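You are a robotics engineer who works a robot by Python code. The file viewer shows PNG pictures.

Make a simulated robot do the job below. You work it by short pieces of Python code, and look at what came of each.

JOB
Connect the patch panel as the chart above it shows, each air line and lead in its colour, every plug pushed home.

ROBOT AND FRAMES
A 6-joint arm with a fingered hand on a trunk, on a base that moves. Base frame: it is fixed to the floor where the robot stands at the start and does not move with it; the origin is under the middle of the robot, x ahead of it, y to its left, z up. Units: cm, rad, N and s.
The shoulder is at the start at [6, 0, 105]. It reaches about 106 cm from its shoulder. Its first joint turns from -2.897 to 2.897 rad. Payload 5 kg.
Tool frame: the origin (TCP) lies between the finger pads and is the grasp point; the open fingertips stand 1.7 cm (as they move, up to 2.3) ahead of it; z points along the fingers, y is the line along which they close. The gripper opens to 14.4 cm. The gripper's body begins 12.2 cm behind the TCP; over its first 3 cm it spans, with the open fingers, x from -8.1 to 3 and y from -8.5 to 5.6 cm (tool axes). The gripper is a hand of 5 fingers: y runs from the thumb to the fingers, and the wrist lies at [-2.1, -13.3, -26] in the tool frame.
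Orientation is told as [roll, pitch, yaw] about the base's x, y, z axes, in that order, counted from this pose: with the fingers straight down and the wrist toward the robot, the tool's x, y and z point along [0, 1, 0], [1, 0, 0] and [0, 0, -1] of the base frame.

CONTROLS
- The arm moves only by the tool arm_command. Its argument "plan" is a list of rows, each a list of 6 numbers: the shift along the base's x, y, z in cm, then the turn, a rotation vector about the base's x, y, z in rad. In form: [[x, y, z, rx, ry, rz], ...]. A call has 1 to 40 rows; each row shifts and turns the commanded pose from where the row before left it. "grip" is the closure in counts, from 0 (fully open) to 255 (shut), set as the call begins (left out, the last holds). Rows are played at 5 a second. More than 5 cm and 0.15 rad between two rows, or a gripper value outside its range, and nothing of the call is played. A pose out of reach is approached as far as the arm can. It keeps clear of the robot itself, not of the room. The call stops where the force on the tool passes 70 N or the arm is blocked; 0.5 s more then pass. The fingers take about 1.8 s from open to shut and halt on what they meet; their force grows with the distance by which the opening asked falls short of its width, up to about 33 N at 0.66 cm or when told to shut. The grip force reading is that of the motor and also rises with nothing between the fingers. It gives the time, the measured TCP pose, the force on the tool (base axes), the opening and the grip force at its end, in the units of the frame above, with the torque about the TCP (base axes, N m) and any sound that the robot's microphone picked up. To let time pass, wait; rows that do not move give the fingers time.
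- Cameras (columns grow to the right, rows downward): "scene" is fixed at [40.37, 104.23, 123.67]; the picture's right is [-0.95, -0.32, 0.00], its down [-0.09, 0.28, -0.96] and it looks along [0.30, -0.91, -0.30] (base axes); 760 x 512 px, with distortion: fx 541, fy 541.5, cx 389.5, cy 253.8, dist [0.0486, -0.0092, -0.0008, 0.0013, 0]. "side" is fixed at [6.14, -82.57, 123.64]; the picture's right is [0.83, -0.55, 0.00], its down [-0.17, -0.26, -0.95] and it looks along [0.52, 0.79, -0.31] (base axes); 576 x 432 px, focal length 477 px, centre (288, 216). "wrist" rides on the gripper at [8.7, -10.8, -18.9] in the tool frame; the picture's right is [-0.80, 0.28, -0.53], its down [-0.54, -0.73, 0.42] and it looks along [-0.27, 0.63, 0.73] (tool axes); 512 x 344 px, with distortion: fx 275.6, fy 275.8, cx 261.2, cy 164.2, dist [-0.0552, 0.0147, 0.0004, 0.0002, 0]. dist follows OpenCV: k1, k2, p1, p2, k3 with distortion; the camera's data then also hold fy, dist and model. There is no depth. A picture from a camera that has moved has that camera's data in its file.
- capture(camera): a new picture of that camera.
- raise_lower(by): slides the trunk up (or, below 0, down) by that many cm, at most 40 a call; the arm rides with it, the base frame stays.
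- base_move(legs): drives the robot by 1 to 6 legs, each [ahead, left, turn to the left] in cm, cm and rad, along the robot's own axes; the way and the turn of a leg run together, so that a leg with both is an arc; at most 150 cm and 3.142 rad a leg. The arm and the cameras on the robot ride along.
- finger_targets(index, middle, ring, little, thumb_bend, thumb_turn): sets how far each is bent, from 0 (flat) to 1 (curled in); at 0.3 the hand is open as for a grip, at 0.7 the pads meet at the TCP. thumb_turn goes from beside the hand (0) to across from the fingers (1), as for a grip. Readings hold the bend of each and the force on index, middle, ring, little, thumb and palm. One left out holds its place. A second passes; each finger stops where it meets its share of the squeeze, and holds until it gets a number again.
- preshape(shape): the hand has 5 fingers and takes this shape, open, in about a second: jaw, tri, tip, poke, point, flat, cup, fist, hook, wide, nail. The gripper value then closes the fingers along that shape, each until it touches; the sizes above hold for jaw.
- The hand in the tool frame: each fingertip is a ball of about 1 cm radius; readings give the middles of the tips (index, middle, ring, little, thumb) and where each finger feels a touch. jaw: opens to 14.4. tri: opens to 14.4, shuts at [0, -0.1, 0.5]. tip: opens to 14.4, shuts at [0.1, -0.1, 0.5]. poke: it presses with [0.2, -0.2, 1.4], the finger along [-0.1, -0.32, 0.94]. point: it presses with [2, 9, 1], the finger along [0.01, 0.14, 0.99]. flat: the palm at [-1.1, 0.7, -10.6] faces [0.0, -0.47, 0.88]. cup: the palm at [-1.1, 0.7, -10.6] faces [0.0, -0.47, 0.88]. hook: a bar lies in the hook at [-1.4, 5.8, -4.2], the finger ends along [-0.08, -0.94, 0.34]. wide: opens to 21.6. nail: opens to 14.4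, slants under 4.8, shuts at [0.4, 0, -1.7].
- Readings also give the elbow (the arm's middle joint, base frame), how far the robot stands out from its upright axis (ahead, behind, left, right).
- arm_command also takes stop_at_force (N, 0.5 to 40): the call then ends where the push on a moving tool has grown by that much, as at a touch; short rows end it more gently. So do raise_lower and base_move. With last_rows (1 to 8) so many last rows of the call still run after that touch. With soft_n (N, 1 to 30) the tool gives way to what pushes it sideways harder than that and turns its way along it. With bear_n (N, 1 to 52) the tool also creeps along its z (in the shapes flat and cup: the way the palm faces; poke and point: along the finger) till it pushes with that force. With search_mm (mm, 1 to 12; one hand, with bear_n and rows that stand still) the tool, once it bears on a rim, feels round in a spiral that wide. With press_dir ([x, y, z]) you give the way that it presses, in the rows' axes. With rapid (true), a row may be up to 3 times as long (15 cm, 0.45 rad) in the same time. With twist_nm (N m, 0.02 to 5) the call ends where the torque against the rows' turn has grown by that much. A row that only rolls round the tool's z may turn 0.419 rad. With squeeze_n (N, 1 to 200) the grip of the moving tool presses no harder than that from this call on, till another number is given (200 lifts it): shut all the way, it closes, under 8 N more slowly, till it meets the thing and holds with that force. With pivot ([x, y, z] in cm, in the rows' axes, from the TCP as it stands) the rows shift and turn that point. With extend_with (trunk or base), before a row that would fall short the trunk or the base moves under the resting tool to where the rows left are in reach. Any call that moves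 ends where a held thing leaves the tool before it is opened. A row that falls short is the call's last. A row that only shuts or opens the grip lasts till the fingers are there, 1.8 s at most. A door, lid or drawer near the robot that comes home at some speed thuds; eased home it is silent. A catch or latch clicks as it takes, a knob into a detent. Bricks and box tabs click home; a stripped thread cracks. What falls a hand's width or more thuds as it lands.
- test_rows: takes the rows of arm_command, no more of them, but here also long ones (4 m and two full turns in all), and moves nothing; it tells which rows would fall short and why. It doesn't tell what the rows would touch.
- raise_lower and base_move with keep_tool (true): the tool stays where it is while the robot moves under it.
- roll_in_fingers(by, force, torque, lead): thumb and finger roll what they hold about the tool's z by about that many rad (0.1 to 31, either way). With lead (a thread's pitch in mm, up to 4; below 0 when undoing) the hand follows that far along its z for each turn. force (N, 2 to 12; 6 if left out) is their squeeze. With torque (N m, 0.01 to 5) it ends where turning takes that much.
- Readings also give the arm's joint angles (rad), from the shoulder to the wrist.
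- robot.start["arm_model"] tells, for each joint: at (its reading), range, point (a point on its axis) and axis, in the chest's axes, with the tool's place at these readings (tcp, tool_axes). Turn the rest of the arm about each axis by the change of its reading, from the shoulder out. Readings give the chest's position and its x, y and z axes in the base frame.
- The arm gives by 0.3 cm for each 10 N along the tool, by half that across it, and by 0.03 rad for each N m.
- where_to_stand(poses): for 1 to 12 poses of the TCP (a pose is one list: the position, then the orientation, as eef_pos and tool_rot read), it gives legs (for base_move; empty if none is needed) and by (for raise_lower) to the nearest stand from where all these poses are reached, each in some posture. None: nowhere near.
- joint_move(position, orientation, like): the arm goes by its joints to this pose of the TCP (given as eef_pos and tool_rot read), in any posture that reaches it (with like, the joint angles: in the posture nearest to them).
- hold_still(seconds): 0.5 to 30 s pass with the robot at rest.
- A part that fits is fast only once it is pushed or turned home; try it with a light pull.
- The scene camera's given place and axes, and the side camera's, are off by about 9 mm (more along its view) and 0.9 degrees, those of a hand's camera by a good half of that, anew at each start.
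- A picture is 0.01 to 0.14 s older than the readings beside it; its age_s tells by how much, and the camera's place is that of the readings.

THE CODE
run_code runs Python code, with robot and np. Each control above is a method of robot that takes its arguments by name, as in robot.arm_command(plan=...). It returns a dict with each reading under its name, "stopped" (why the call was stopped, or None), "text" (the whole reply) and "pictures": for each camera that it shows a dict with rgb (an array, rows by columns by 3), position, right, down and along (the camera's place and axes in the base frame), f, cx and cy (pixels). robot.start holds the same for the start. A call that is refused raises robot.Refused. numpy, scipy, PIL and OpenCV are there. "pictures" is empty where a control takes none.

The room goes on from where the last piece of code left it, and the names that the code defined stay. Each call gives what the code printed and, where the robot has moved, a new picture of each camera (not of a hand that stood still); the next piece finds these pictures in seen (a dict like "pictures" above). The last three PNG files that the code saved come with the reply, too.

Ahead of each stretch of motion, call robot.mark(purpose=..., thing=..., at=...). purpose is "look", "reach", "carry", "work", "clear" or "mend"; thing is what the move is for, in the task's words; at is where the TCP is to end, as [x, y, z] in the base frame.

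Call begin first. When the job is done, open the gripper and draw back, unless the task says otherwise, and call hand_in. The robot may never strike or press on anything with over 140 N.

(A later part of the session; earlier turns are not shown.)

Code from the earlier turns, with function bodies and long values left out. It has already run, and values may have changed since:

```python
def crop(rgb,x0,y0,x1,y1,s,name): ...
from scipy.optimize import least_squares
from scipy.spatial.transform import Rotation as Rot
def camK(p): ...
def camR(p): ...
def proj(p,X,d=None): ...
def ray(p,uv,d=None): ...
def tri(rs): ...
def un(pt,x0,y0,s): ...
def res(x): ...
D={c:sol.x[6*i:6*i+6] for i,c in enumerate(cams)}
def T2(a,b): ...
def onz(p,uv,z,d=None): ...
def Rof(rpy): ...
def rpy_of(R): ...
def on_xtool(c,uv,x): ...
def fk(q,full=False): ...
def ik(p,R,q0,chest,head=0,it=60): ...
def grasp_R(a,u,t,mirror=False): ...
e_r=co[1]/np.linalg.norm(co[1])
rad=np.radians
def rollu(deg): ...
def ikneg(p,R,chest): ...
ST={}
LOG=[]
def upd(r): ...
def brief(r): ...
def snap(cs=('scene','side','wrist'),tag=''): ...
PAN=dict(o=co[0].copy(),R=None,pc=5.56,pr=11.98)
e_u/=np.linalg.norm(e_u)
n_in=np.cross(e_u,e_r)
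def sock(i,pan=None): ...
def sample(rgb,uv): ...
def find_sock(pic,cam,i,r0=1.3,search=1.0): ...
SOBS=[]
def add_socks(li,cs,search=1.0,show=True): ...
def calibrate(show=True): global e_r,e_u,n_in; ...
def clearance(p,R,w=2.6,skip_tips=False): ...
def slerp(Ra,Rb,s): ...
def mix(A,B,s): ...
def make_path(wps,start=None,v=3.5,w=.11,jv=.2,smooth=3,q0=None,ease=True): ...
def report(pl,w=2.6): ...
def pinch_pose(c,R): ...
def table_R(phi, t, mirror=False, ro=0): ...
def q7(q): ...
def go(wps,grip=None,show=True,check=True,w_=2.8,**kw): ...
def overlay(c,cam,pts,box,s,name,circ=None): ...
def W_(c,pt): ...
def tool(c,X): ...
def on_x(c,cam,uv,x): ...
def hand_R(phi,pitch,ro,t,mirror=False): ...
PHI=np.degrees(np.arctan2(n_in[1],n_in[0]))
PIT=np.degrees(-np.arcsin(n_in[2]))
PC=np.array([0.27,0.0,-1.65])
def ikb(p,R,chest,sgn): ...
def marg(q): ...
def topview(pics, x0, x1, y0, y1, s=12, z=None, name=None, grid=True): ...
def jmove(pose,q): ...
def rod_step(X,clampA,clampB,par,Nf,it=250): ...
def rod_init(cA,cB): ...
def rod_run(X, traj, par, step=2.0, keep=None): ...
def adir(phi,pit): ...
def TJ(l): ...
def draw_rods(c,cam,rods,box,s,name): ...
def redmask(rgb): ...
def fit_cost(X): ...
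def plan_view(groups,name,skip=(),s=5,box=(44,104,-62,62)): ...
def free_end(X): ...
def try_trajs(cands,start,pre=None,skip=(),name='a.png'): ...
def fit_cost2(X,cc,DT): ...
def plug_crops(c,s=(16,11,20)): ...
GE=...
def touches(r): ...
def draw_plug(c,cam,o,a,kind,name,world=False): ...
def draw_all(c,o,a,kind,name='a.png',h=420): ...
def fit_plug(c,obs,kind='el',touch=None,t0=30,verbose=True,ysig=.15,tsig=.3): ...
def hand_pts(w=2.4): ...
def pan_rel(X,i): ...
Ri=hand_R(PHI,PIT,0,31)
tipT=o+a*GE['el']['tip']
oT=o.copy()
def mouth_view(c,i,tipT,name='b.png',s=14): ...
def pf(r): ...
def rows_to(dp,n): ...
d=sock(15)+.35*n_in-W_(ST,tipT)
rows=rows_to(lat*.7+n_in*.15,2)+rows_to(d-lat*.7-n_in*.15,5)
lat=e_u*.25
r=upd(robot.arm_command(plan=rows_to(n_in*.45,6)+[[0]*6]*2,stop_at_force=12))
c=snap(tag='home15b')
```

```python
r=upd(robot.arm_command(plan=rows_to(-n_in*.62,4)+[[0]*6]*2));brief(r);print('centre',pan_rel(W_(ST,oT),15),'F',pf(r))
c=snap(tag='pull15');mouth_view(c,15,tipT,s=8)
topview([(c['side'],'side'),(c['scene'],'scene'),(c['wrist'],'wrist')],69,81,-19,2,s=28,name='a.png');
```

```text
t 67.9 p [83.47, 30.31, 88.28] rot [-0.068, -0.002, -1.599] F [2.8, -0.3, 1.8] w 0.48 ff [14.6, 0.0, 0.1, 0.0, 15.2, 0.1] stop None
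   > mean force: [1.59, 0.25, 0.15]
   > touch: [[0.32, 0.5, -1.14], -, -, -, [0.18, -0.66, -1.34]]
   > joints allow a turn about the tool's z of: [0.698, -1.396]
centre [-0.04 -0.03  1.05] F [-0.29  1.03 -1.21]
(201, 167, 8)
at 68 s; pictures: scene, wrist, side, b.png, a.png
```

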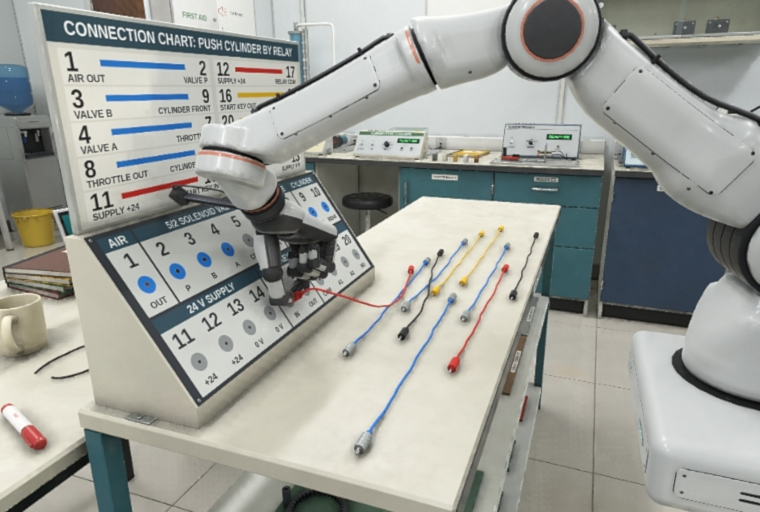

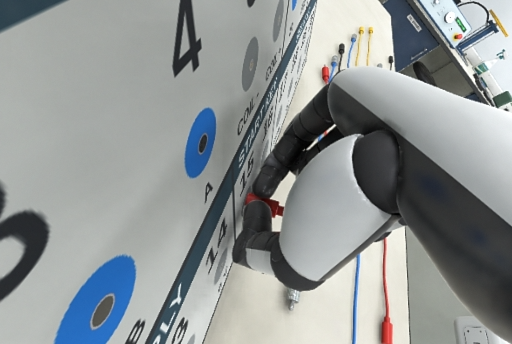

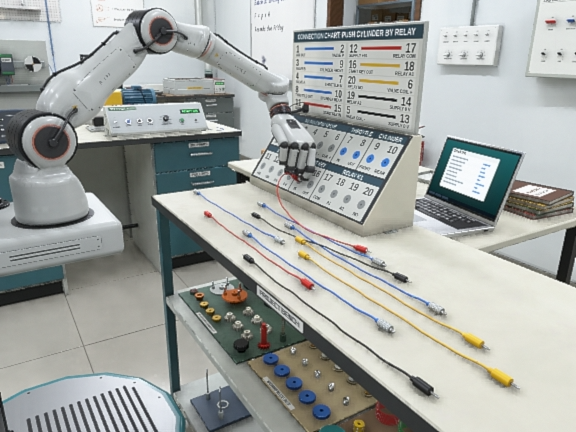

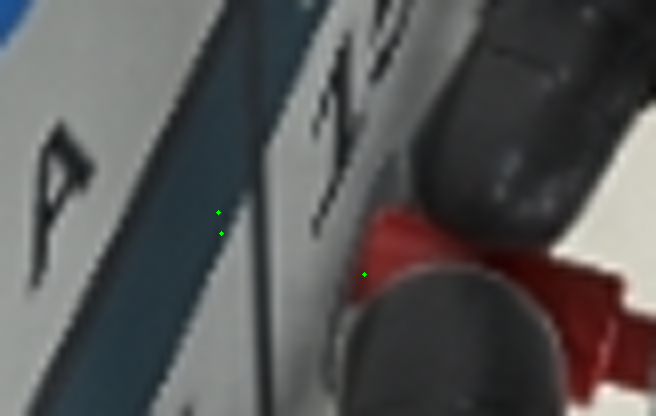

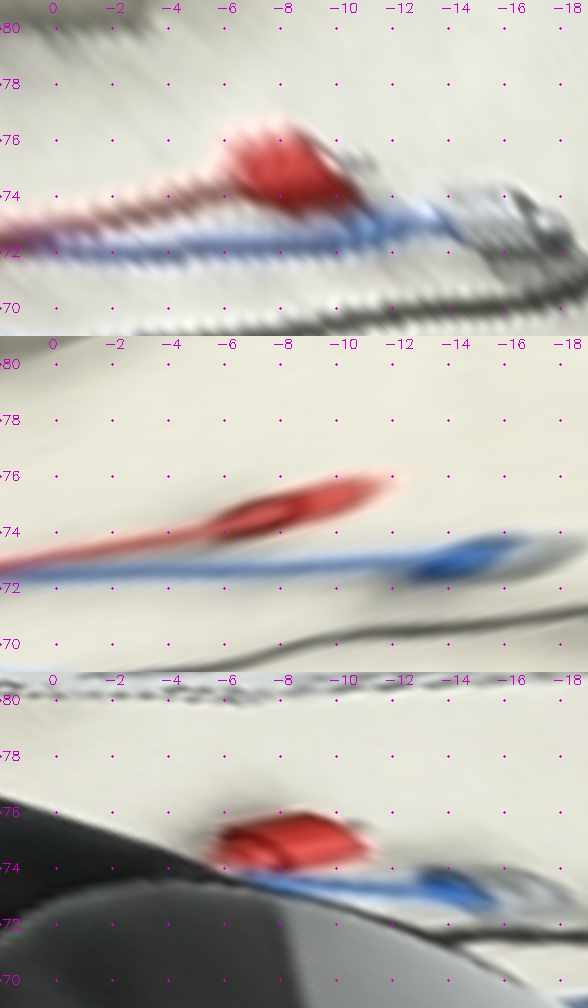

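```python
def release(i,what):
    robot.mark(purpose="clear",thing=what,at=[float(x) for x in ST['p']+3*e_u-2*n_in])
    r=upd(robot.arm_command(plan=[[0]*6],grip=217));print('open',r['width'],r['finger forces'],r['force']);return r
def up_dir(R,t=31):return R@np.array([np.sin(rad(t)),0,-np.cos(rad(t))])
print(clearance(*pinch_pose([76.1,-8.3,83.1],table_R(-76,35)),2,True),clearance(*pinch_pose([76.1,-8.3,83.1],table_R(-76,33)),2,True))
release(15,"red lead plug in socket 15")
pc=W_(ST,PC);u=up_dir(ST['R'])
Rg=table_R(-78,34,ro=0)
robot.mark(purpose="reach",thing="red lead, second plug",at=[76,-9,81.6])
tgt=np.array([74.95,-8.4,82.73])
r=go([pinch_pose(pc+2.2*u-.5*n_in,ST['R']),pinch_pose(pc+5*u-5*n_in,ST['R']),pinch_pose([75,12,96],hand_R(-35,18,0,33)),pinch_pose([74.5,-7,91],table_R(-76,34)),pinch_pose(tgt+[.45,.1,1.7],Rg)],w_=2,v=3)
c=snap(tag='preR1b')
def table_view(c,pos,name='b.png',hw=(6,7),s=50):
    im=topview([(c['wrist'],'wrist')],pos[0]-hw[0],pos[0]+hw[0],pos[1]-hw[1],pos[1]+hw[1],s=s,z=82.73,name=name);return im
table_view(c,tgt);overlay(c,'scene',[],(260,250,360,330),8,'a.png');
```

```text
(array([0.11, 0.5 , 7.2 ]), (np.int64(40), np.int64(16), np.int64(55))) (array([0.32, 0.64, 7.03]), (np.int64(32), np.int64(16), np.int64(55)))
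open 2.21 [0.0, 0.0, 0.0, 0.0, 0.0, 0.1] [0.2, 0.6, 0.9]
rows 19 ikerr 0.0001 clear(table,panel,chart) [1.44 0.21 0.92] 
 qmin [-0.17  0.51  1.02 -1.34  1.59  1.37] qmax [ 0.33  1.06  1.56 -1.13  1.82  2.47] end [ 0.33  1.06  1.02 -1.33  1.81  2.47]
test: every row is in reach
fingertips at the last pose, as now bent (base frame): [[73.2, -8.9, 84.4], [74.8, -4.0, 88.1], [74.8, -1.5, 87.6], [74.6, 0.4, 87.4], [77.5, -7.7, 84.5]]
t 73.7 p [75.43, -9.0, 82.89] rot [0.589, 0.003, -2.931] F [0.1, 0.1, 0.3] w 2.2 ff [0.1, 0.0, 0.1, 0.0, 0.0, 0.0] stop None
   > joints allow a turn about the tool's z of: [0.873, -2.443]
   miss [-0.12 -0.02 -0.02] [ 0.28 -0.12  0.07] q [ 0.33  1.06  1.02 -1.33  1.81  2.47]
at 74 s; pictures: scene, wrist, side, b.png, a.png
```

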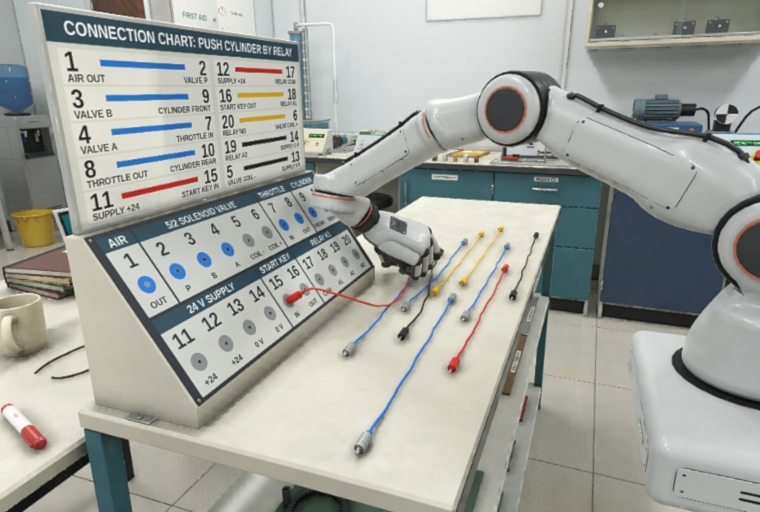

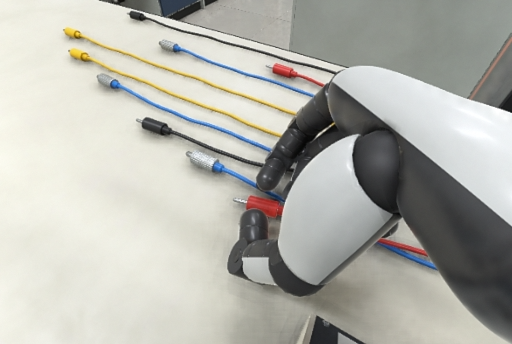

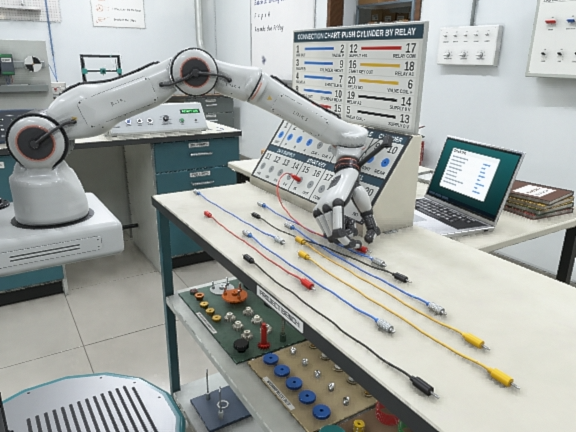

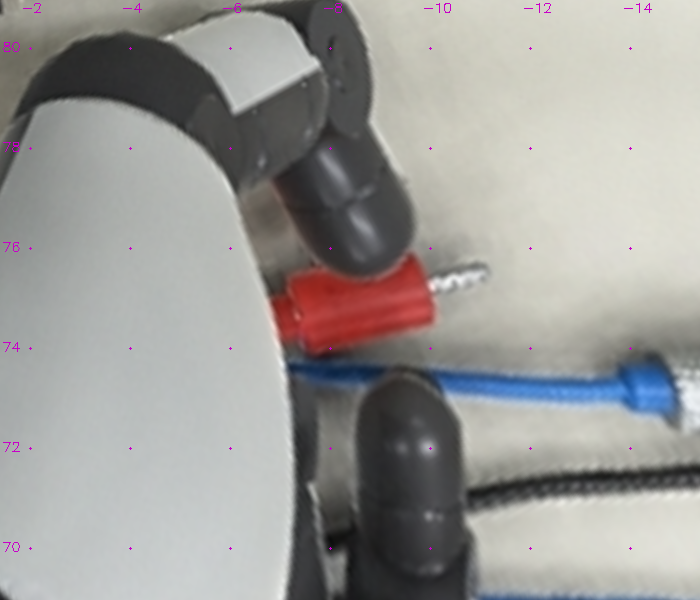

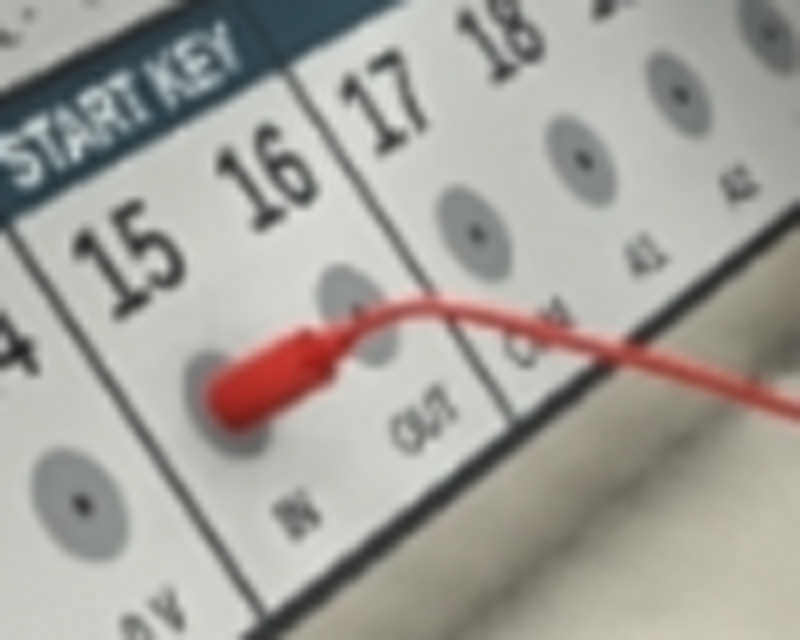

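```python
Rg=table_R(-75,34)
r=go([pinch_pose([75.45,-8.3,83.75],Rg),pinch_pose([76.1,-8.15,83.5],Rg),pinch_pose([76.15,-8.15,83.25],Rg)],grip=225,v=.35,w=.02,w_=1.6,smooth=1,stop_at_force=6);print(W_(ST,PC))
c=snap(tag='touchR1b');table_view(c,tgt);
```

```text
rows 7 ikerr 0.0001 clear(table,panel,chart) [0.26 0.7  7.35] 
 qmin [ 0.32  1.05  1.02 -1.33  1.74  2.48] qmax [ 0.33  1.07  1.07 -1.32  1.81  2.5 ] end [ 0.32  1.07  1.03 -1.33  1.75  2.49]
test: every row is in reach
fingertips at the last pose, as now bent (base frame): [[74.2, -8.8, 83.3], [75.6, -4.0, 86.6], [75.4, -1.4, 86.3], [75.1, 0.5, 86.1], [78.3, -7.5, 83.4]]
t 75.2 p [75.78, -9.16, 82.55] rot [0.597, -0.001, -2.893] F [0.2, 0.8, -0.2] w 1.8 ff [0.0, 0.0, 0.0, 0.0, 0.0, 0.0] stop stopped in row 5: the force on the tool changed by as much as was asked; the commanded pose now lies on the row's line, as far along as the tool got
   > joints allow a turn about the tool's z of: [0.873, -2.269]
   > stopped in row 5: the force on the tool changed by as much as was asked; the commanded pose now lies on the row's line, as far along as the tool got
   miss [-0.55 -0.33  0.82] [-0.21  0.   -0.76] q [ 0.33  1.04  1.06 -1.33  1.76  2.5 ]
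[75.61 -8.48 84.07]
at 75 s; pictures: scene, wrist, side, b.png
```

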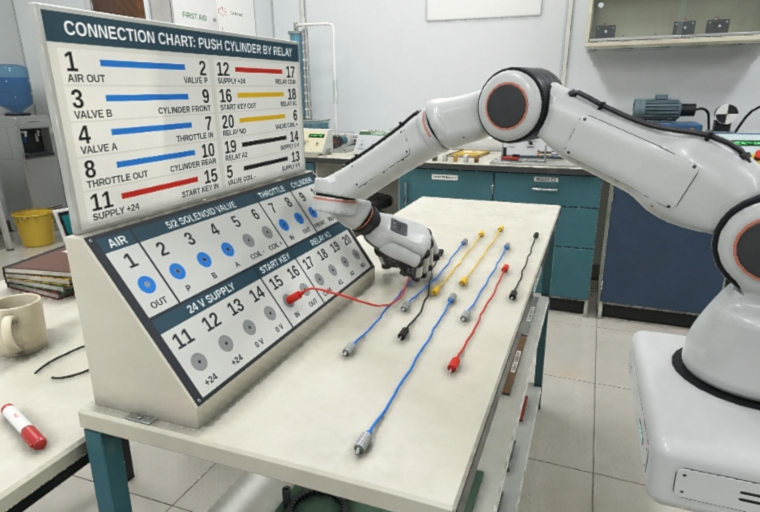

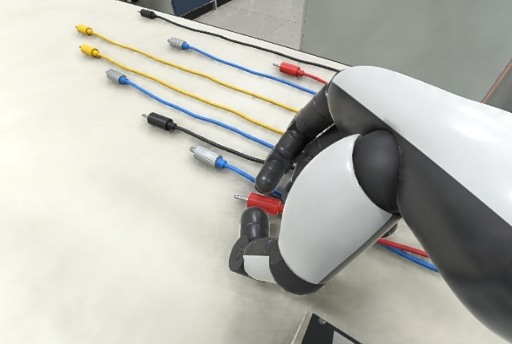

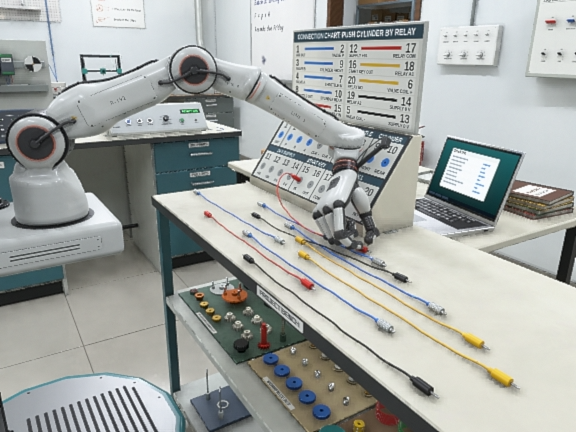

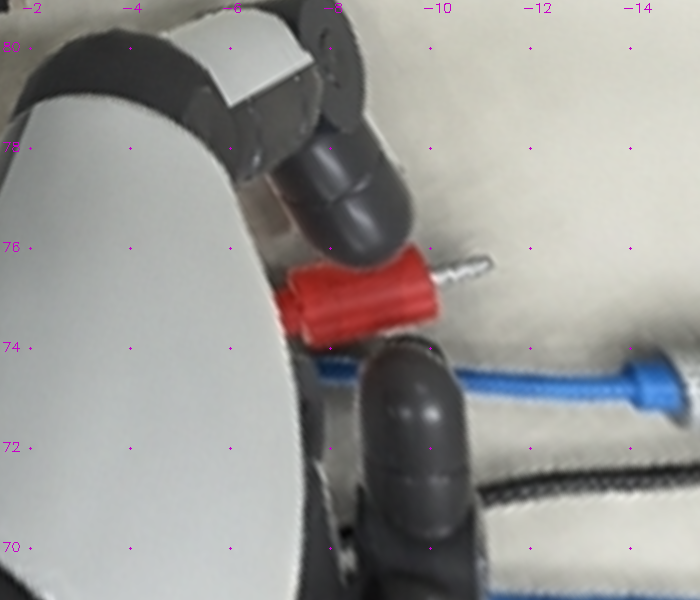

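```python
Rg=table_R(-76,28)
r=go([pinch_pose([75.9,-8.3,83.7],Rg),pinch_pose([76.2,-8.25,83.5],Rg)],v=.25,w=.035,w_=1.6,smooth=1);print(W_(ST,PC))
r=upd(robot.arm_command(plan=[[0]*6]*5,bear_n=3,press_dir=[0,0,-1]));brief(r);print(W_(ST,PC))
c=snap(tag='touchR1b');table_view(c,tgt);
```

```text
rows 6 ikerr 0.0000 clear(table,panel,chart) [0.51 1.1  6.47] 
 qmin [ 0.33  1.05  0.93 -1.33  1.76  2.33] qmax [ 0.35  1.1   1.05 -1.28  1.84  2.49] end [ 0.35  1.1   0.93 -1.28  1.84  2.33]
test: every row is in reach
fingertips at the last pose, as now bent (base frame): [[74.3, -8.7, 83.4], [75.8, -4.4, 87.3], [75.6, -1.8, 87.2], [75.3, 0.1, 87.2], [78.0, -7.6, 83.7]]
t 77.5 p [76.17, -8.54, 81.94] rot [0.487, 0.001, -2.899] F [0.1, 0.5, 0.5] w 1.75 ff [0.0, 0.1, 0.0, 0.1, 0.0, 0.0] stop None
   > joints allow a turn about the tool's z of: [1.047, -2.443]
   miss [-0.16  0.23  0.02] [ 0.11 -0.03 -0.1 ] q [ 0.34  1.09  0.95 -1.28  1.84  2.33]
[76.04 -8.02 83.52]
t 78.8 p [76.22, -8.56, 81.54] rot [0.487, 0.001, -2.9] F [-0.4, -1.3, 5.5] w 1.79 ff [2.0, 0.1, 0.0, 0.1, 1.8, 0.0] stop None
   > mean force: [0.04, 0.05, 0.79]
   > touch: [[-0.31, 1.17, -0.64], -, -, -, [-0.41, -1.96, -0.67]]
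   > joints allow a turn about the tool's z of: [1.047, -2.443]
[76.09 -8.04 83.12]
at 79 s; pictures: scene, wrist, side, b.png
```

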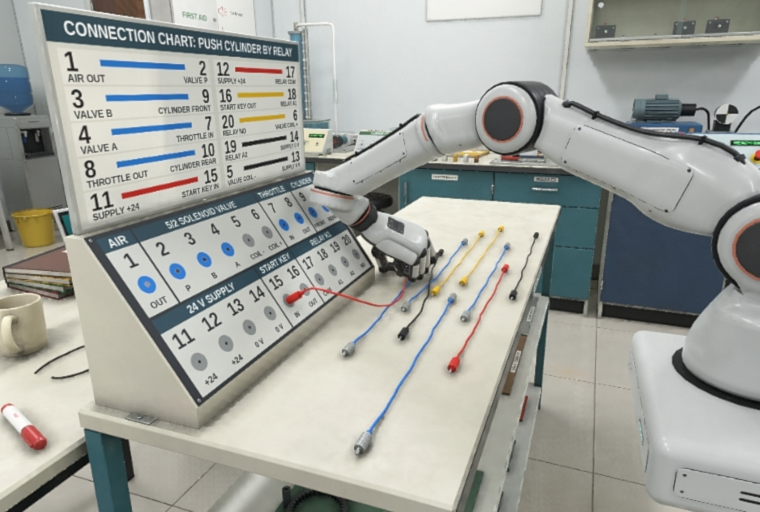

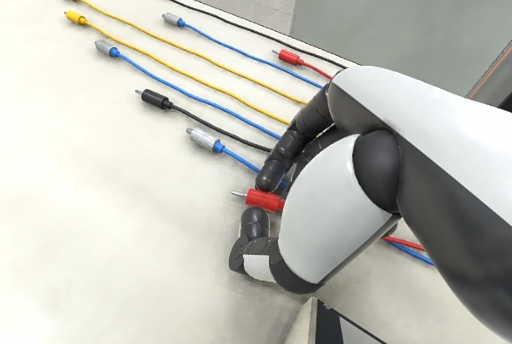

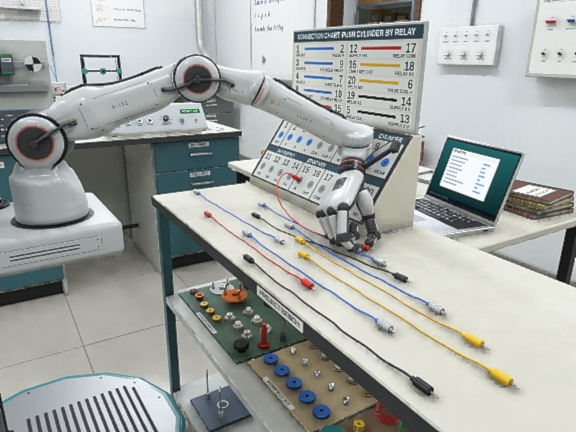

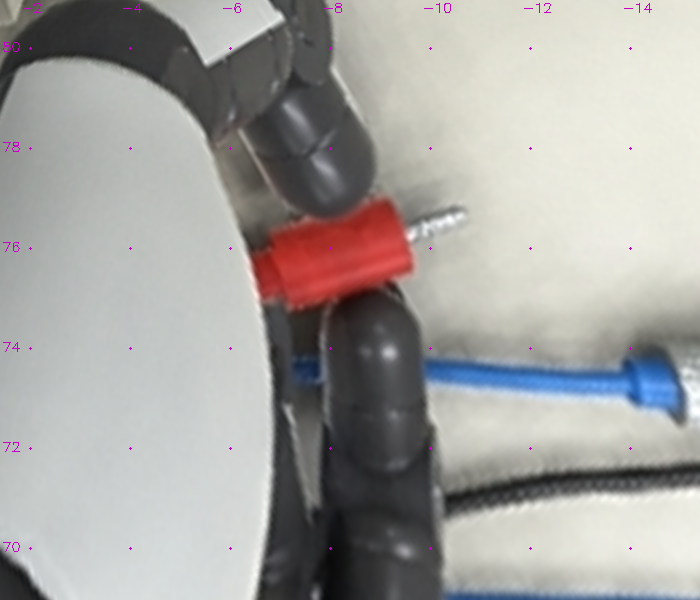

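```python
def close_lift(what,dest,sq=20):
    r=upd(robot.arm_command(plan=[[0]*6]*4,bear_n=3,press_dir=[0,0,-1],grip=255,squeeze_n=8));print('shut',r['width'],r['finger forces'],r.get('touch'),W_(ST,PC))
    robot.mark(purpose="carry",thing=what,at=[float(x) for x in dest])
    r=upd(robot.arm_command(plan=[[0,0,.5,0,0,0],[0,0,.8,0,0,0],[0,0,.8,0,0,0]],grip=255,squeeze_n=sq));print('lift',r['width'],r['finger forces'],r.get('touch'),r['stopped'])
    return r['stopped'] is None and r['width']>.35 and min(r['finger forces'][0],r['finger forces'][4])>.8
ok=close_lift("red lead plug to socket 11",sock(11));assert ok
r=go([pinch_pose([74,-6,92],hand_R(-70,0,0,30)),pinch_pose([70,12,103],hand_R(-35,15,0,31)),pinch_pose([69,36,105],hand_R(-10,25,0,31)),pinch_pose([74,52,98],hand_R(PHI,32,0,31)),pinch_pose(sock(11)-5.2*n_in,hand_R(PHI,PIT,0,31))],v=3,w_=1)
c=snap(tag='pre11');add_socks(len(LOG)-1,['wrist']);plug_crops(c)
```

```text
shut 0.8 [3.6, 0.0, 0.0, 0.0, 4.4, 0.0] [[0.25, 0.59, -1.43], None, None, None, [0.19, -0.91, -1.33]] [76.08 -8.01 83.01]
lift 0.58 [6.9, 0.0, 0.0, 0.1, 7.4, 0.0] [[0.31, 0.57, -1.31], None, None, None, [0.29, -0.74, -1.32]] None
rows 28 ikerr 0.0001 clear(table,panel,chart) [2.05 1.9  5.49] 
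 qmin [-0.53  0.21  0.94 -1.29  1.62  1.42] qmax [ 0.34  1.07  1.77 -1.16  2.06  2.35] end [-0.5   0.92  0.94 -1.22  2.06  1.42]
test: every row is in reach
fingertips at the last pose, as now bent (base frame): [[81.1, 51.5, 91.7], [79.9, 53.2, 98.5], [77.7, 53.5, 99.5], [76.1, 53.7, 100.4], [81.0, 54.4, 91.9]]
t 87.4 p [80.47, 52.85, 90.0] rot [-0.077, 0.0, -1.596] F [-1.1, -0.1, 0.2] w 0.43 ff [13.4, 0.0, 0.0, 0.0, 13.7, 0.0] stop None
   > touch: [[0.58, 0.53, -1.32], -, -, -, [0.47, -0.69, -1.36]]
   > joints allow a turn about the tool's z of: [0.349, -1.745]
   miss [-0.09  0.01 -0.11] [0.01 0.28 0.04] q [-0.5   0.92  0.95 -1.22  2.06  1.42]
24 wrist 1:(0.18,-0.08,r1.29) 11:(0.13,-0.22,r1.28) 12:(0.22,-0.22,r1.28) 13:(0.31,-0.22,r1.28)
{'scene': (193, 328, 16), 'wrist': (203, 164, 11), 'side': (232, 144, 20)}
at 88 s; pictures: scene, wrist, side, a.png, b.png, c.png
```

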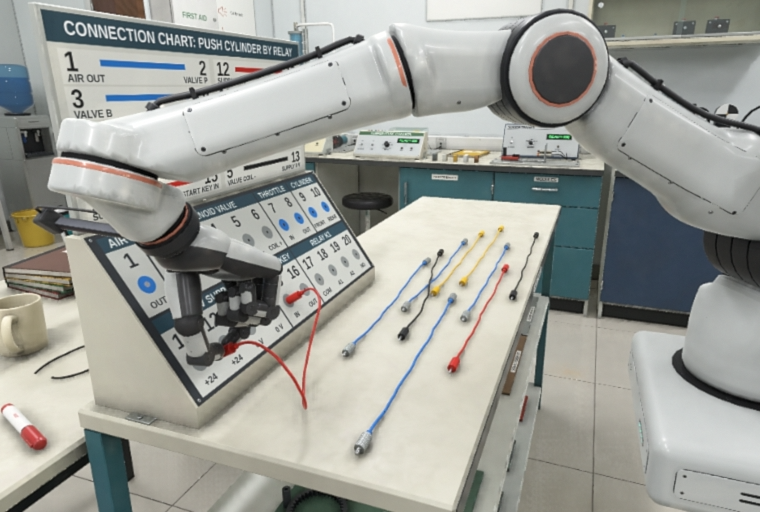

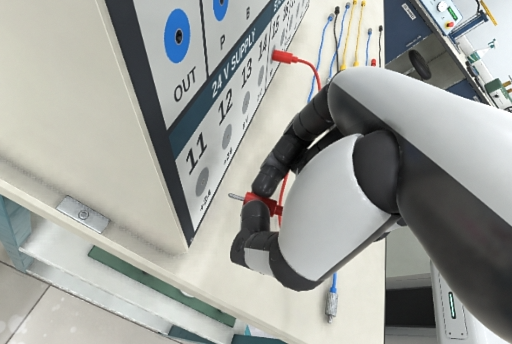

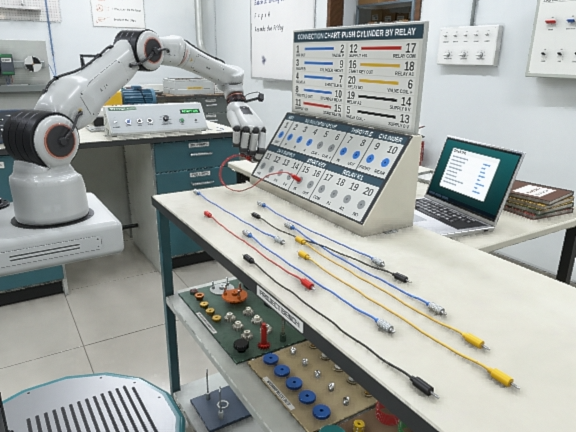

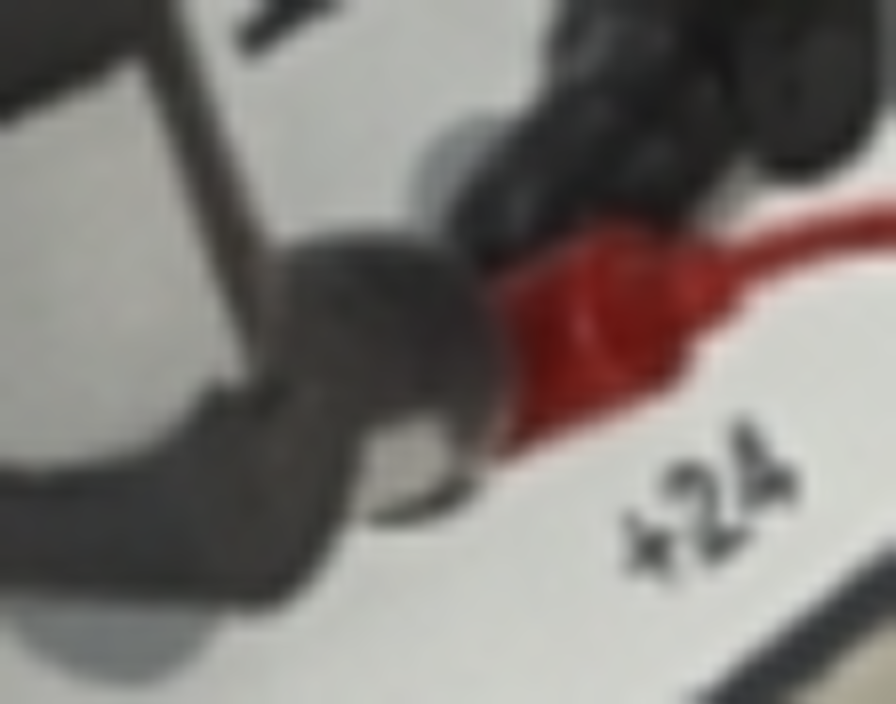

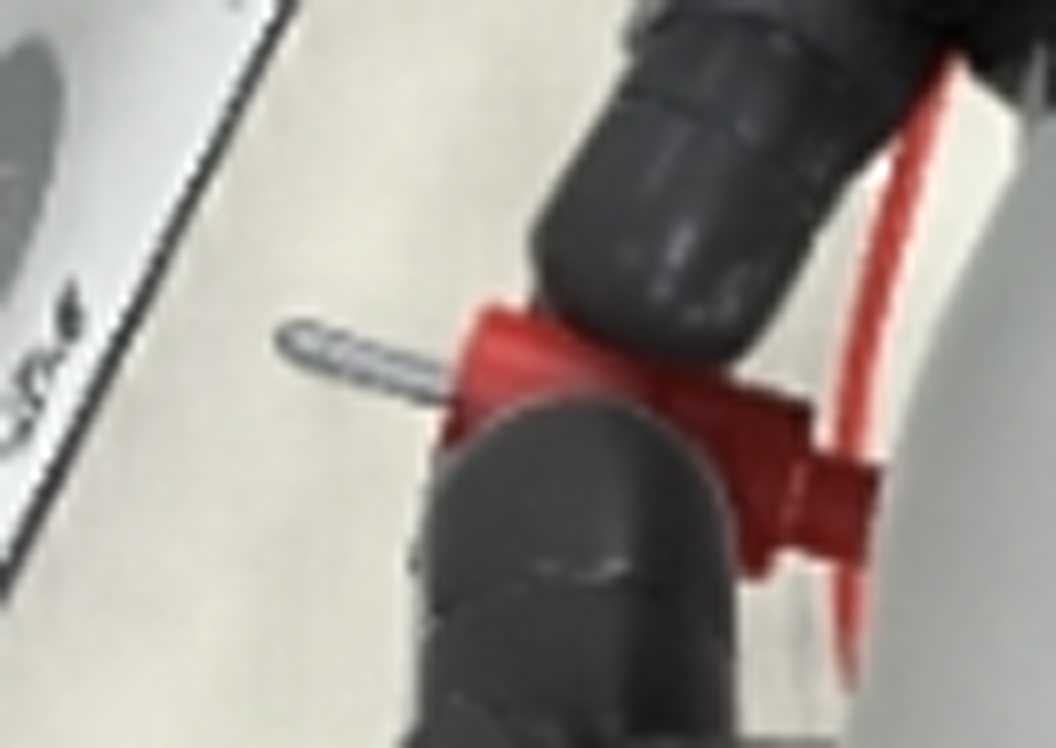

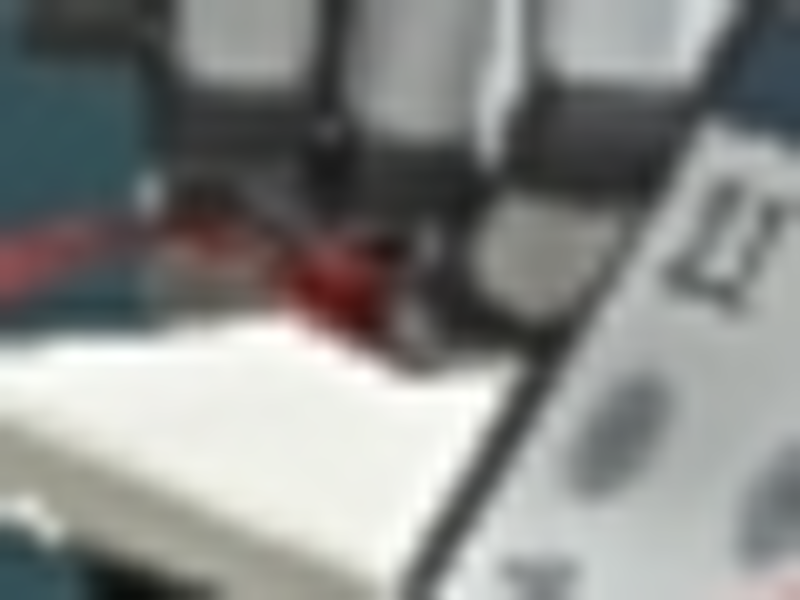

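```python
def tmid(r):
    t=r['touch'];return (np.array(t[0])+np.array(t[4]))/2+np.array([-.1,0,.2])
obs=[('wrist','tip',(276,336),.3),('wrist','front',(457,388),.4),('wrist','rear',(793,500),.5),('wrist','r',(500,308),.3),('wrist','r',(800,402),.3),('wrist','rr',(850,462),.3),('wrist','rr',(830,560),.3),
 ('scene','rel',(728,280),1),('scene','r',(510,465),.4),('scene','r',(660,400),.4),('scene','r',(520,272),.6),('scene','r',(590,232),.6),('side','r',(310,330),.5),('side','r',(385,374),.5)]
o,a=fit_plug(c,obs,touch=tmid(r));draw_all(c,o,a,'el')
def local_offset(li):
    ob=[(i,uv) for l,cm,i,uv in SOBS if l==li and cm=='wrist']
    if not ob:return np.zeros(3)
    f=lambda x:np.r_[((proj(LOG[li]['wrist'],np.array([sock(i) for i,_ in ob])+x,D['wrist'])-np.array([u for _,u in ob]))/.5).ravel(),x/.12]
    return least_squares(f,np.zeros(3),loss='soft_l1').x
print(local_offset(len(LOG)-1)@PAN['R'],local_offset(15)@PAN['R'])
def to_mouth(i,o,a,kind,Ri,out=.45):
    tipT=o+a*GE[kind]['tip']
    print('home clearance',clearance(sock(i)-GE[kind]['front']*n_in-Ri@o,Ri,.7,True),'misalign %.1f'%np.degrees(np.arccos((Ri@a)@n_in)))
    r=go([(sock(i)-out*n_in-Ri@tipT,Ri)],v=.8,w=.04,w_=.7,show=False)
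    c=snap(('wrist',),tag='mouth%d'%i);print('tip',pan_rel(W_(c,tipT),i),r['stopped'],r['force']);mouth_view(c,i,tipT,s=12);return c,tipT
Ri=hand_R(PHI,PIT,0,30)
c,tipT=to_mouth(11,o,a,'el',Ri)
```

```text
centre [ 0.12 -0.17 -1.22] t 23.7 yaw -2.8 tip [ 2.54 -0.3  -0.16] sd [0.02 0.02 0.04 2.   1.28] cost 6.5
[0.01 0.01 0.1 ] [-0.01  0.   -0.03]
home clearance (array([7.15, 0.25, 5.32]), (np.int64(0), np.int64(2), np.int64(56))) misalign 6.8
tip [0.14 0.14 0.35] None [0.1, -0.3, -0.3]
(203, 169, 12)
at 89 s; pictures: scene, wrist, side, a.png, b.png
```

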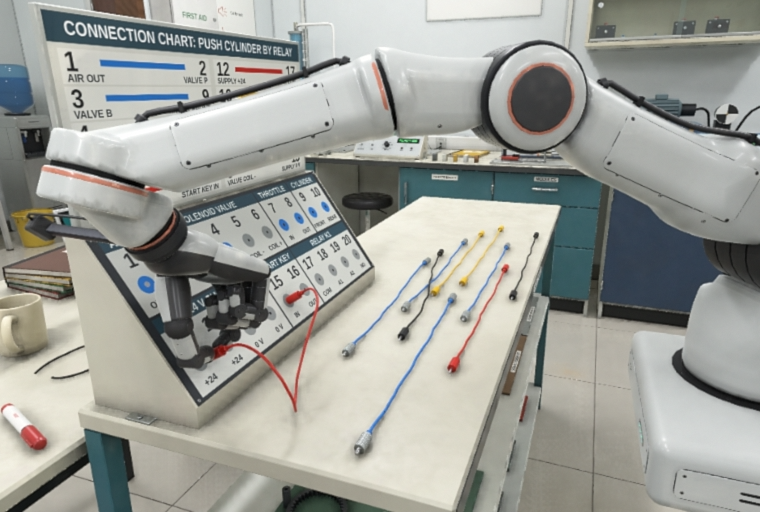

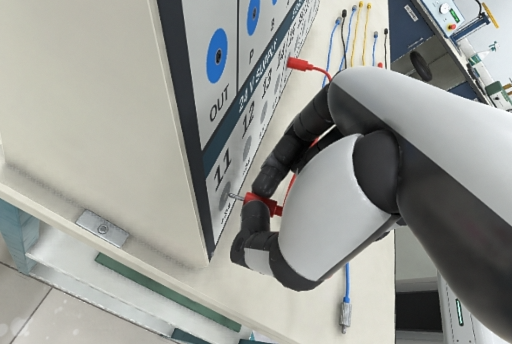

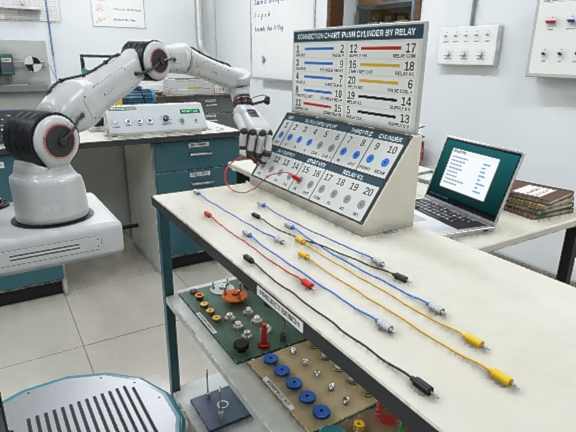

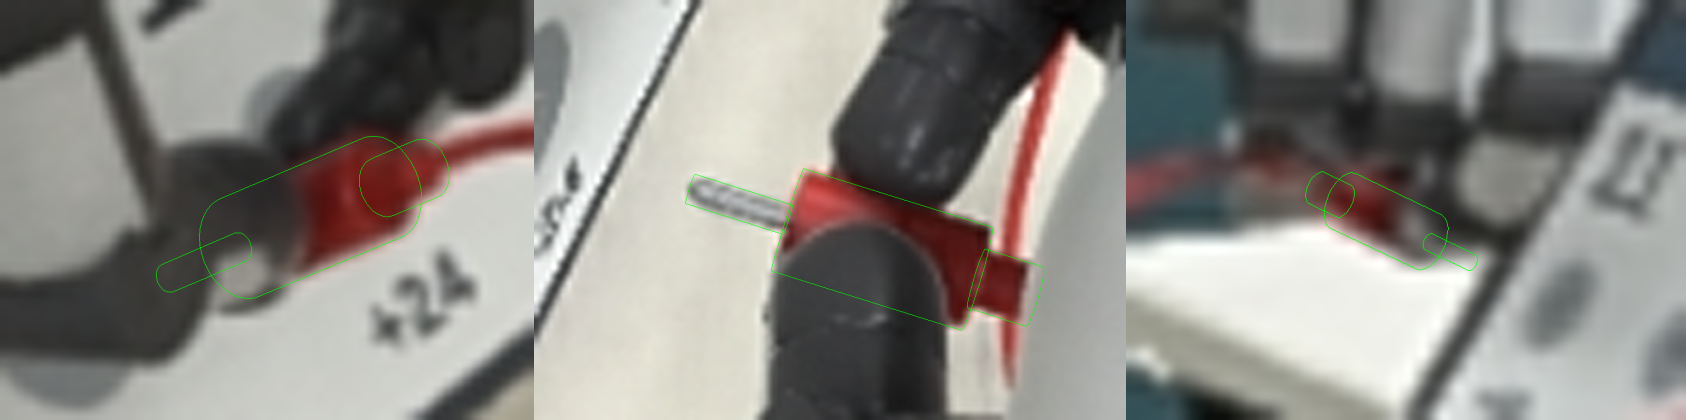

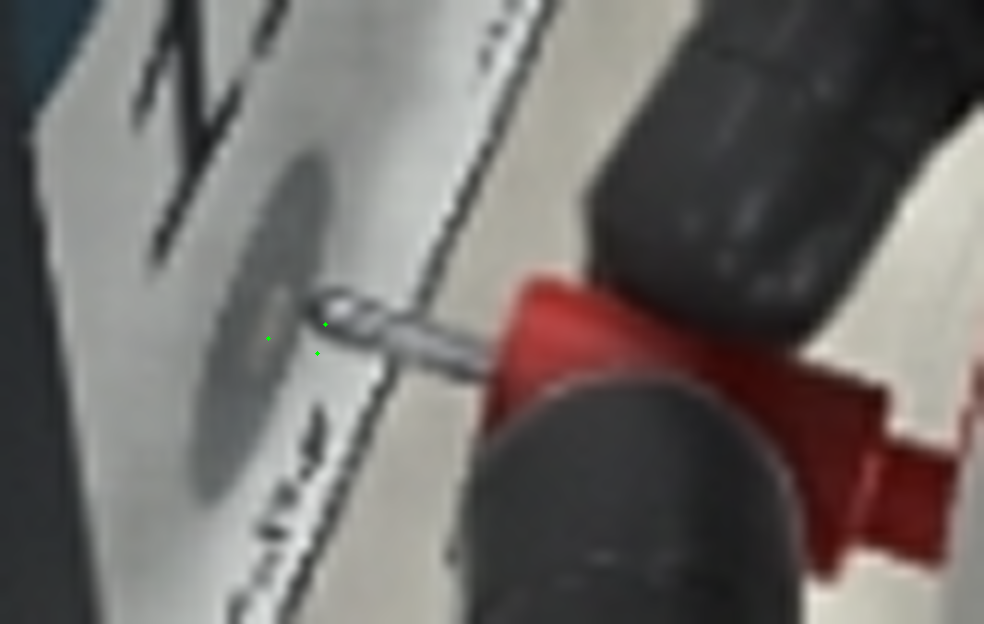

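```python
rel=[];relR=[]
for l in LOG:
    if 'wrist' in l:
        rel.append((l['wrist']['position']-l['p'])@l['R']);relR.append(l['R'].T@camR(l['wrist']))
rel=np.array(rel);MR=Rot.from_matrix(relR).mean();print(rel.mean(0),rel.std(0),(Rot.from_matrix(relR)*MR.inv()).as_rotvec().std(0)*57.3)
print(rel[-12:]-rel.mean(0))
for k in range(3):
    x=robot.capture(camera='wrist');print(x['pictures']['wrist']['position'],x.get('eef_pos'),ST['p'])
```

```text
[  8.72 -10.74 -18.78] [0.08 0.08 0.08] [0.07 0.1  0.07]
[[ 0.01 -0.1  -0.01]
 [ 0.14  0.03  0.03]
 [ 0.21  0.06 -0.1 ]
 [-0.07  0.01 -0.04]
 [ 0.03  0.05  0.  ]
 [ 0.03  0.11  0.11]
 [ 0.09  0.04 -0.04]
 [ 0.05 -0.11  0.12]
 [-0.02 -0.05 -0.06]
 [ 0.1  -0.03  0.05]
 [-0.13 -0.12 -0.15]
 [ 0.08  0.1   0.06]]
[ 92.99  62.74 107.05] None [82.44 52.33 89.12]
[ 92.99  62.74 107.05] None [82.44 52.33 89.12]
[ 92.99  62.74 107.05] None [82.44 52.33 89.12]
at 89 s; pictures: none, as the robot has not moved
```

```python
CREL=rel.mean(0);CRR=MR.as_matrix()
def tool_from(pic):
    R=camR(pic)@CRR.T;return pic['position']-R@CREL,R
for l in LOG:
    if 'wrist' in l:l['p'],l['R']=tool_from(l['wrist'])
_upd=upd
def upd(r):
    _upd(r)
    if 'eef_pos' in r:
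        pic=r['pictures'].get('wrist') if r.get('pictures') else None
        pic=pic or robot.capture(camera='wrist')['pictures']['wrist'];ST['p'],ST['R']=tool_from(pic)
    return r
def snap(cs=('scene','side','wrist'),tag=''):
    out={c_:robot.capture(camera=c_)['pictures'][c_] for c_ in cs}
    ST['p'],ST['R']=tool_from(out['wrist'])
    out.update(p=ST['p'].copy(),R=ST['R'].copy(),tag=tag,tips=np.array(ST['r']['fingertips']),touch=ST['r'].get('touch'));LOG.append(out);return out
ST['p'],ST['R']=tool_from(c['wrist'])
calibrate()
cp=[l for l in LOG if l['tag']=='pre11'][0]
o,a=fit_plug(cp,obs,touch=tmid(r));tipT=o+a*GE['el']['tip']
print('tip',pan_rel(W_(ST,tipT),11));mouth_view(c,11,tipT,s=8)
def seat(i,o,a,kind,what,fmax=19):
    g=GE[kind];tipT=o+a*g['tip']
    robot.mark(purpose="work",thing=what,at=[float(x) for x in sock(i)-g['front']*n_in-ST['R']@o])
    d=sock(i)+.4*n_in-W_(ST,tipT);lat=d-n_in*(d@n_in);dn=d@n_in
    r=upd(robot.arm_command(plan=rows_to(lat+n_in*.15,2)+rows_to(n_in*(dn-.15),4),stop_at_force=7,grip=255,squeeze_n=200))
    t_=pan_rel(W_(ST,tipT),i);print('entered: tip',t_,'F',pf(r),r['stopped'])
    if r['stopped'] and t_[2]>-.2:return False
    ce=pan_rel(W_(ST,o),i);lat=-(ce[0]*e_r+ce[1]*e_u)
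    r=upd(robot.arm_command(plan=rows_to(lat+n_in*.3,2)+rows_to(n_in*(ce[2]-g['front']+.55),8),stop_at_force=fmax));brief(r)
    print('centre',pan_rel(W_(ST,o),i),'F',pf(r));return 'snap' in r['text'] or 'click' in r['text']
```

```text
cost 39.1 475
[[-0.35  0.57 -0.38 -0.08 -0.72 -0.01]
 [ 0.05  0.01  0.6  -0.34 -0.06 -0.73]
 [ 0.35  1.16 -0.35 -0.1   0.44 -0.43]]
sd [0.05 0.1  0.06 0.05 0.06 0.05 0.07 0.07 0.08]
pan [92.09 52.57 98.63] 5.592 12.056 [ 81.9  -2.  -57.4] zp 82.72 dl max [0.05 0.03 0.04 0.03 0.08 0.07]
centre [ 0.18 -0.11 -1.09] t 23.3 yaw -3.2 tip [ 2.61 -0.26 -0.04] sd [0.02 0.02 0.04 2.06 1.31] cost 6.1
tip [0.29 0.06 0.11]
(201, 168, 8)
at 89 s; pictures: b.png
```

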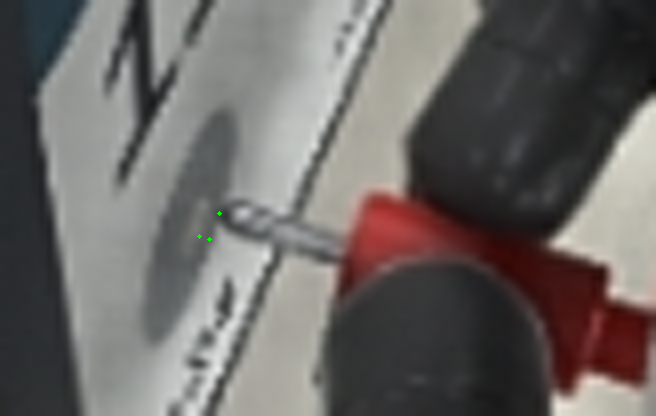

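```python
ok=seat(11,o,a,'el',"red lead plug into socket 11");print(ok)
c=snap(tag='home11');mouth_view(c,11,tipT,s=8)
```

```text
entered: tip [-0.27  0.12 -0.19] F [ 0.59  0.38 -0.36] None
t 94.5 p [83.93, 52.74, 88.24] rot [-0.085, 0.0, -1.599] F [-4.3, 0.4, 4.0] w 0.38 ff [33.3, 0.1, 0.1, 0.0, 34.5, 0.0] stop stopped in row 10: the force on the tool changed by as much as was asked; the commanded pose now lies on the row's line, as far along as the tool got
   > touch: [[0.5, 0.63, -0.93], -, -, -, [0.05, -0.7, -1.04]]
   > joints allow a turn about the tool's z of: [0.0, -1.745]
   > stopped in row 10: the force on the tool changed by as much as was asked; the commanded pose now lies on the row's line, as far along as the tool got
centre [0.09 0.14 1.06] F [-0.29  0.8   5.82]
False
(201, 168, 8)
at 95 s; pictures: scene, wrist, side, b.png
```

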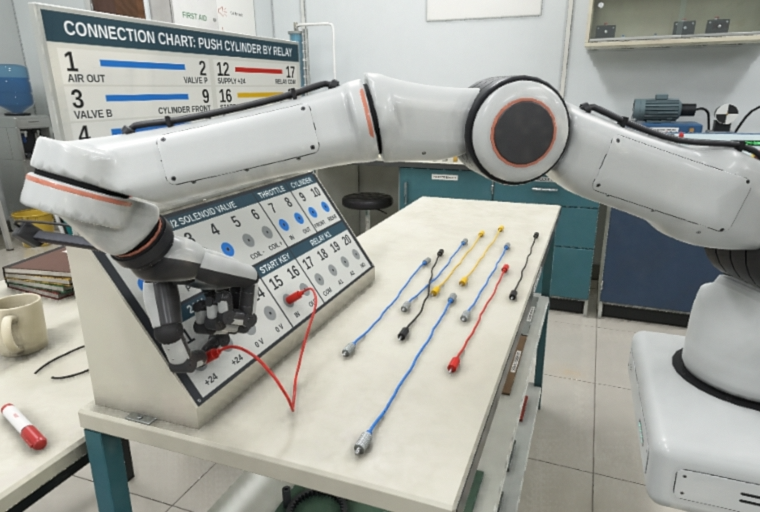

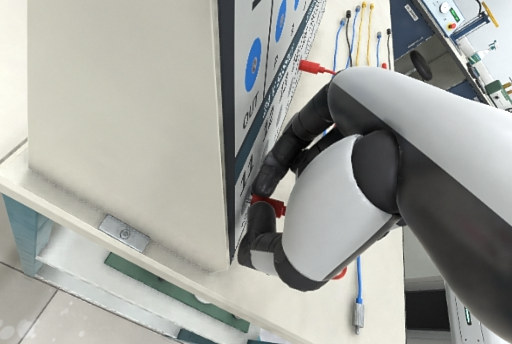

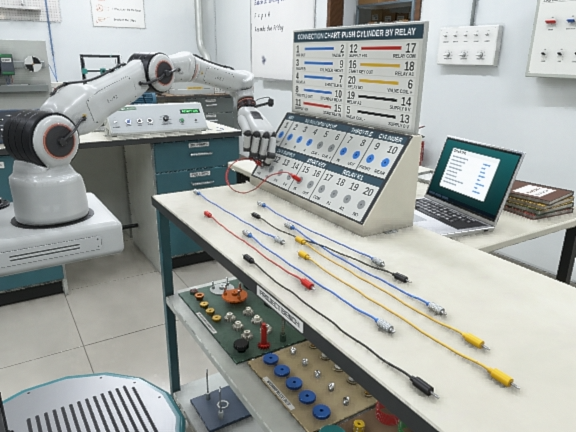

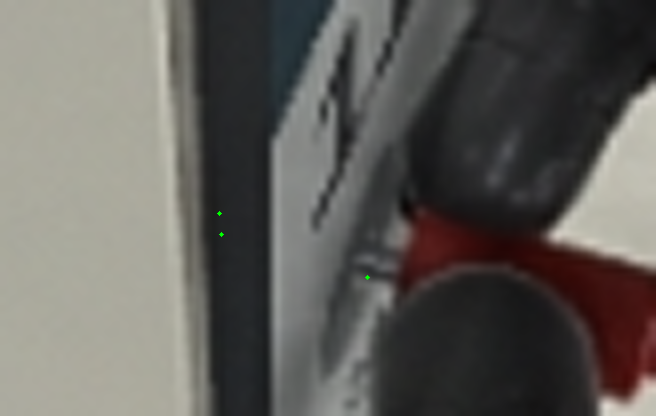

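```python
plug_crops(c)
print(r['text'])
```

```text
{'scene': (171, 334, 16), 'wrist': (204, 164, 11), 'side': (242, 148, 20)}
t: 87.4
eef_pos: [80.47, 52.85, 90.0]
tool_rot: [-0.077, 0.0, -1.596]
force: [-1.1, -0.1, 0.2]
moment: [0.02, 0.02, 0.02]
width: 0.43
grip_force: 8.9
shape: nail
bend: [0.74, 1.0, 1.0, 1.0, 0.54, 1.0]
finger forces: [13.4, 0.0, 0.0, 0.0, 13.7, 0.0]
fingertips: [[0.74, 1.22, -1.59], [-1.26, -0.32, -8.38], [-3.45, -0.59, -9.22], [-5.17, -0.88, -10.01], [0.32, -1.49, -1.8]]
touch: [[0.58, 0.53, -1.32], -, -, -, [0.47, -0.69, -1.36]]
joint angles: [-0.496, 0.916, 0.0, 0.949, -1.215, 2.063, 1.421]
elbow: [44.85, 46.94, 124.44]
joints allow a turn about the tool's z of: [0.349, -1.745]
trunk travel left (down, up): [-46.9, 12.1]
robot x, y, heading: [12.06, 32.55, 0.001]
stands out: [80.7, 31.9, 39.7, 31.9]
chest position: [12.33, 32.46, 106.01]
chest axes: [[1.0, 0.0018, -0.0015], [-0.0018, 1.0, -0.0013], [0.0015, 0.0013, 1.0]]
at 95 s; pictures: a.png, b.png, c.png
```

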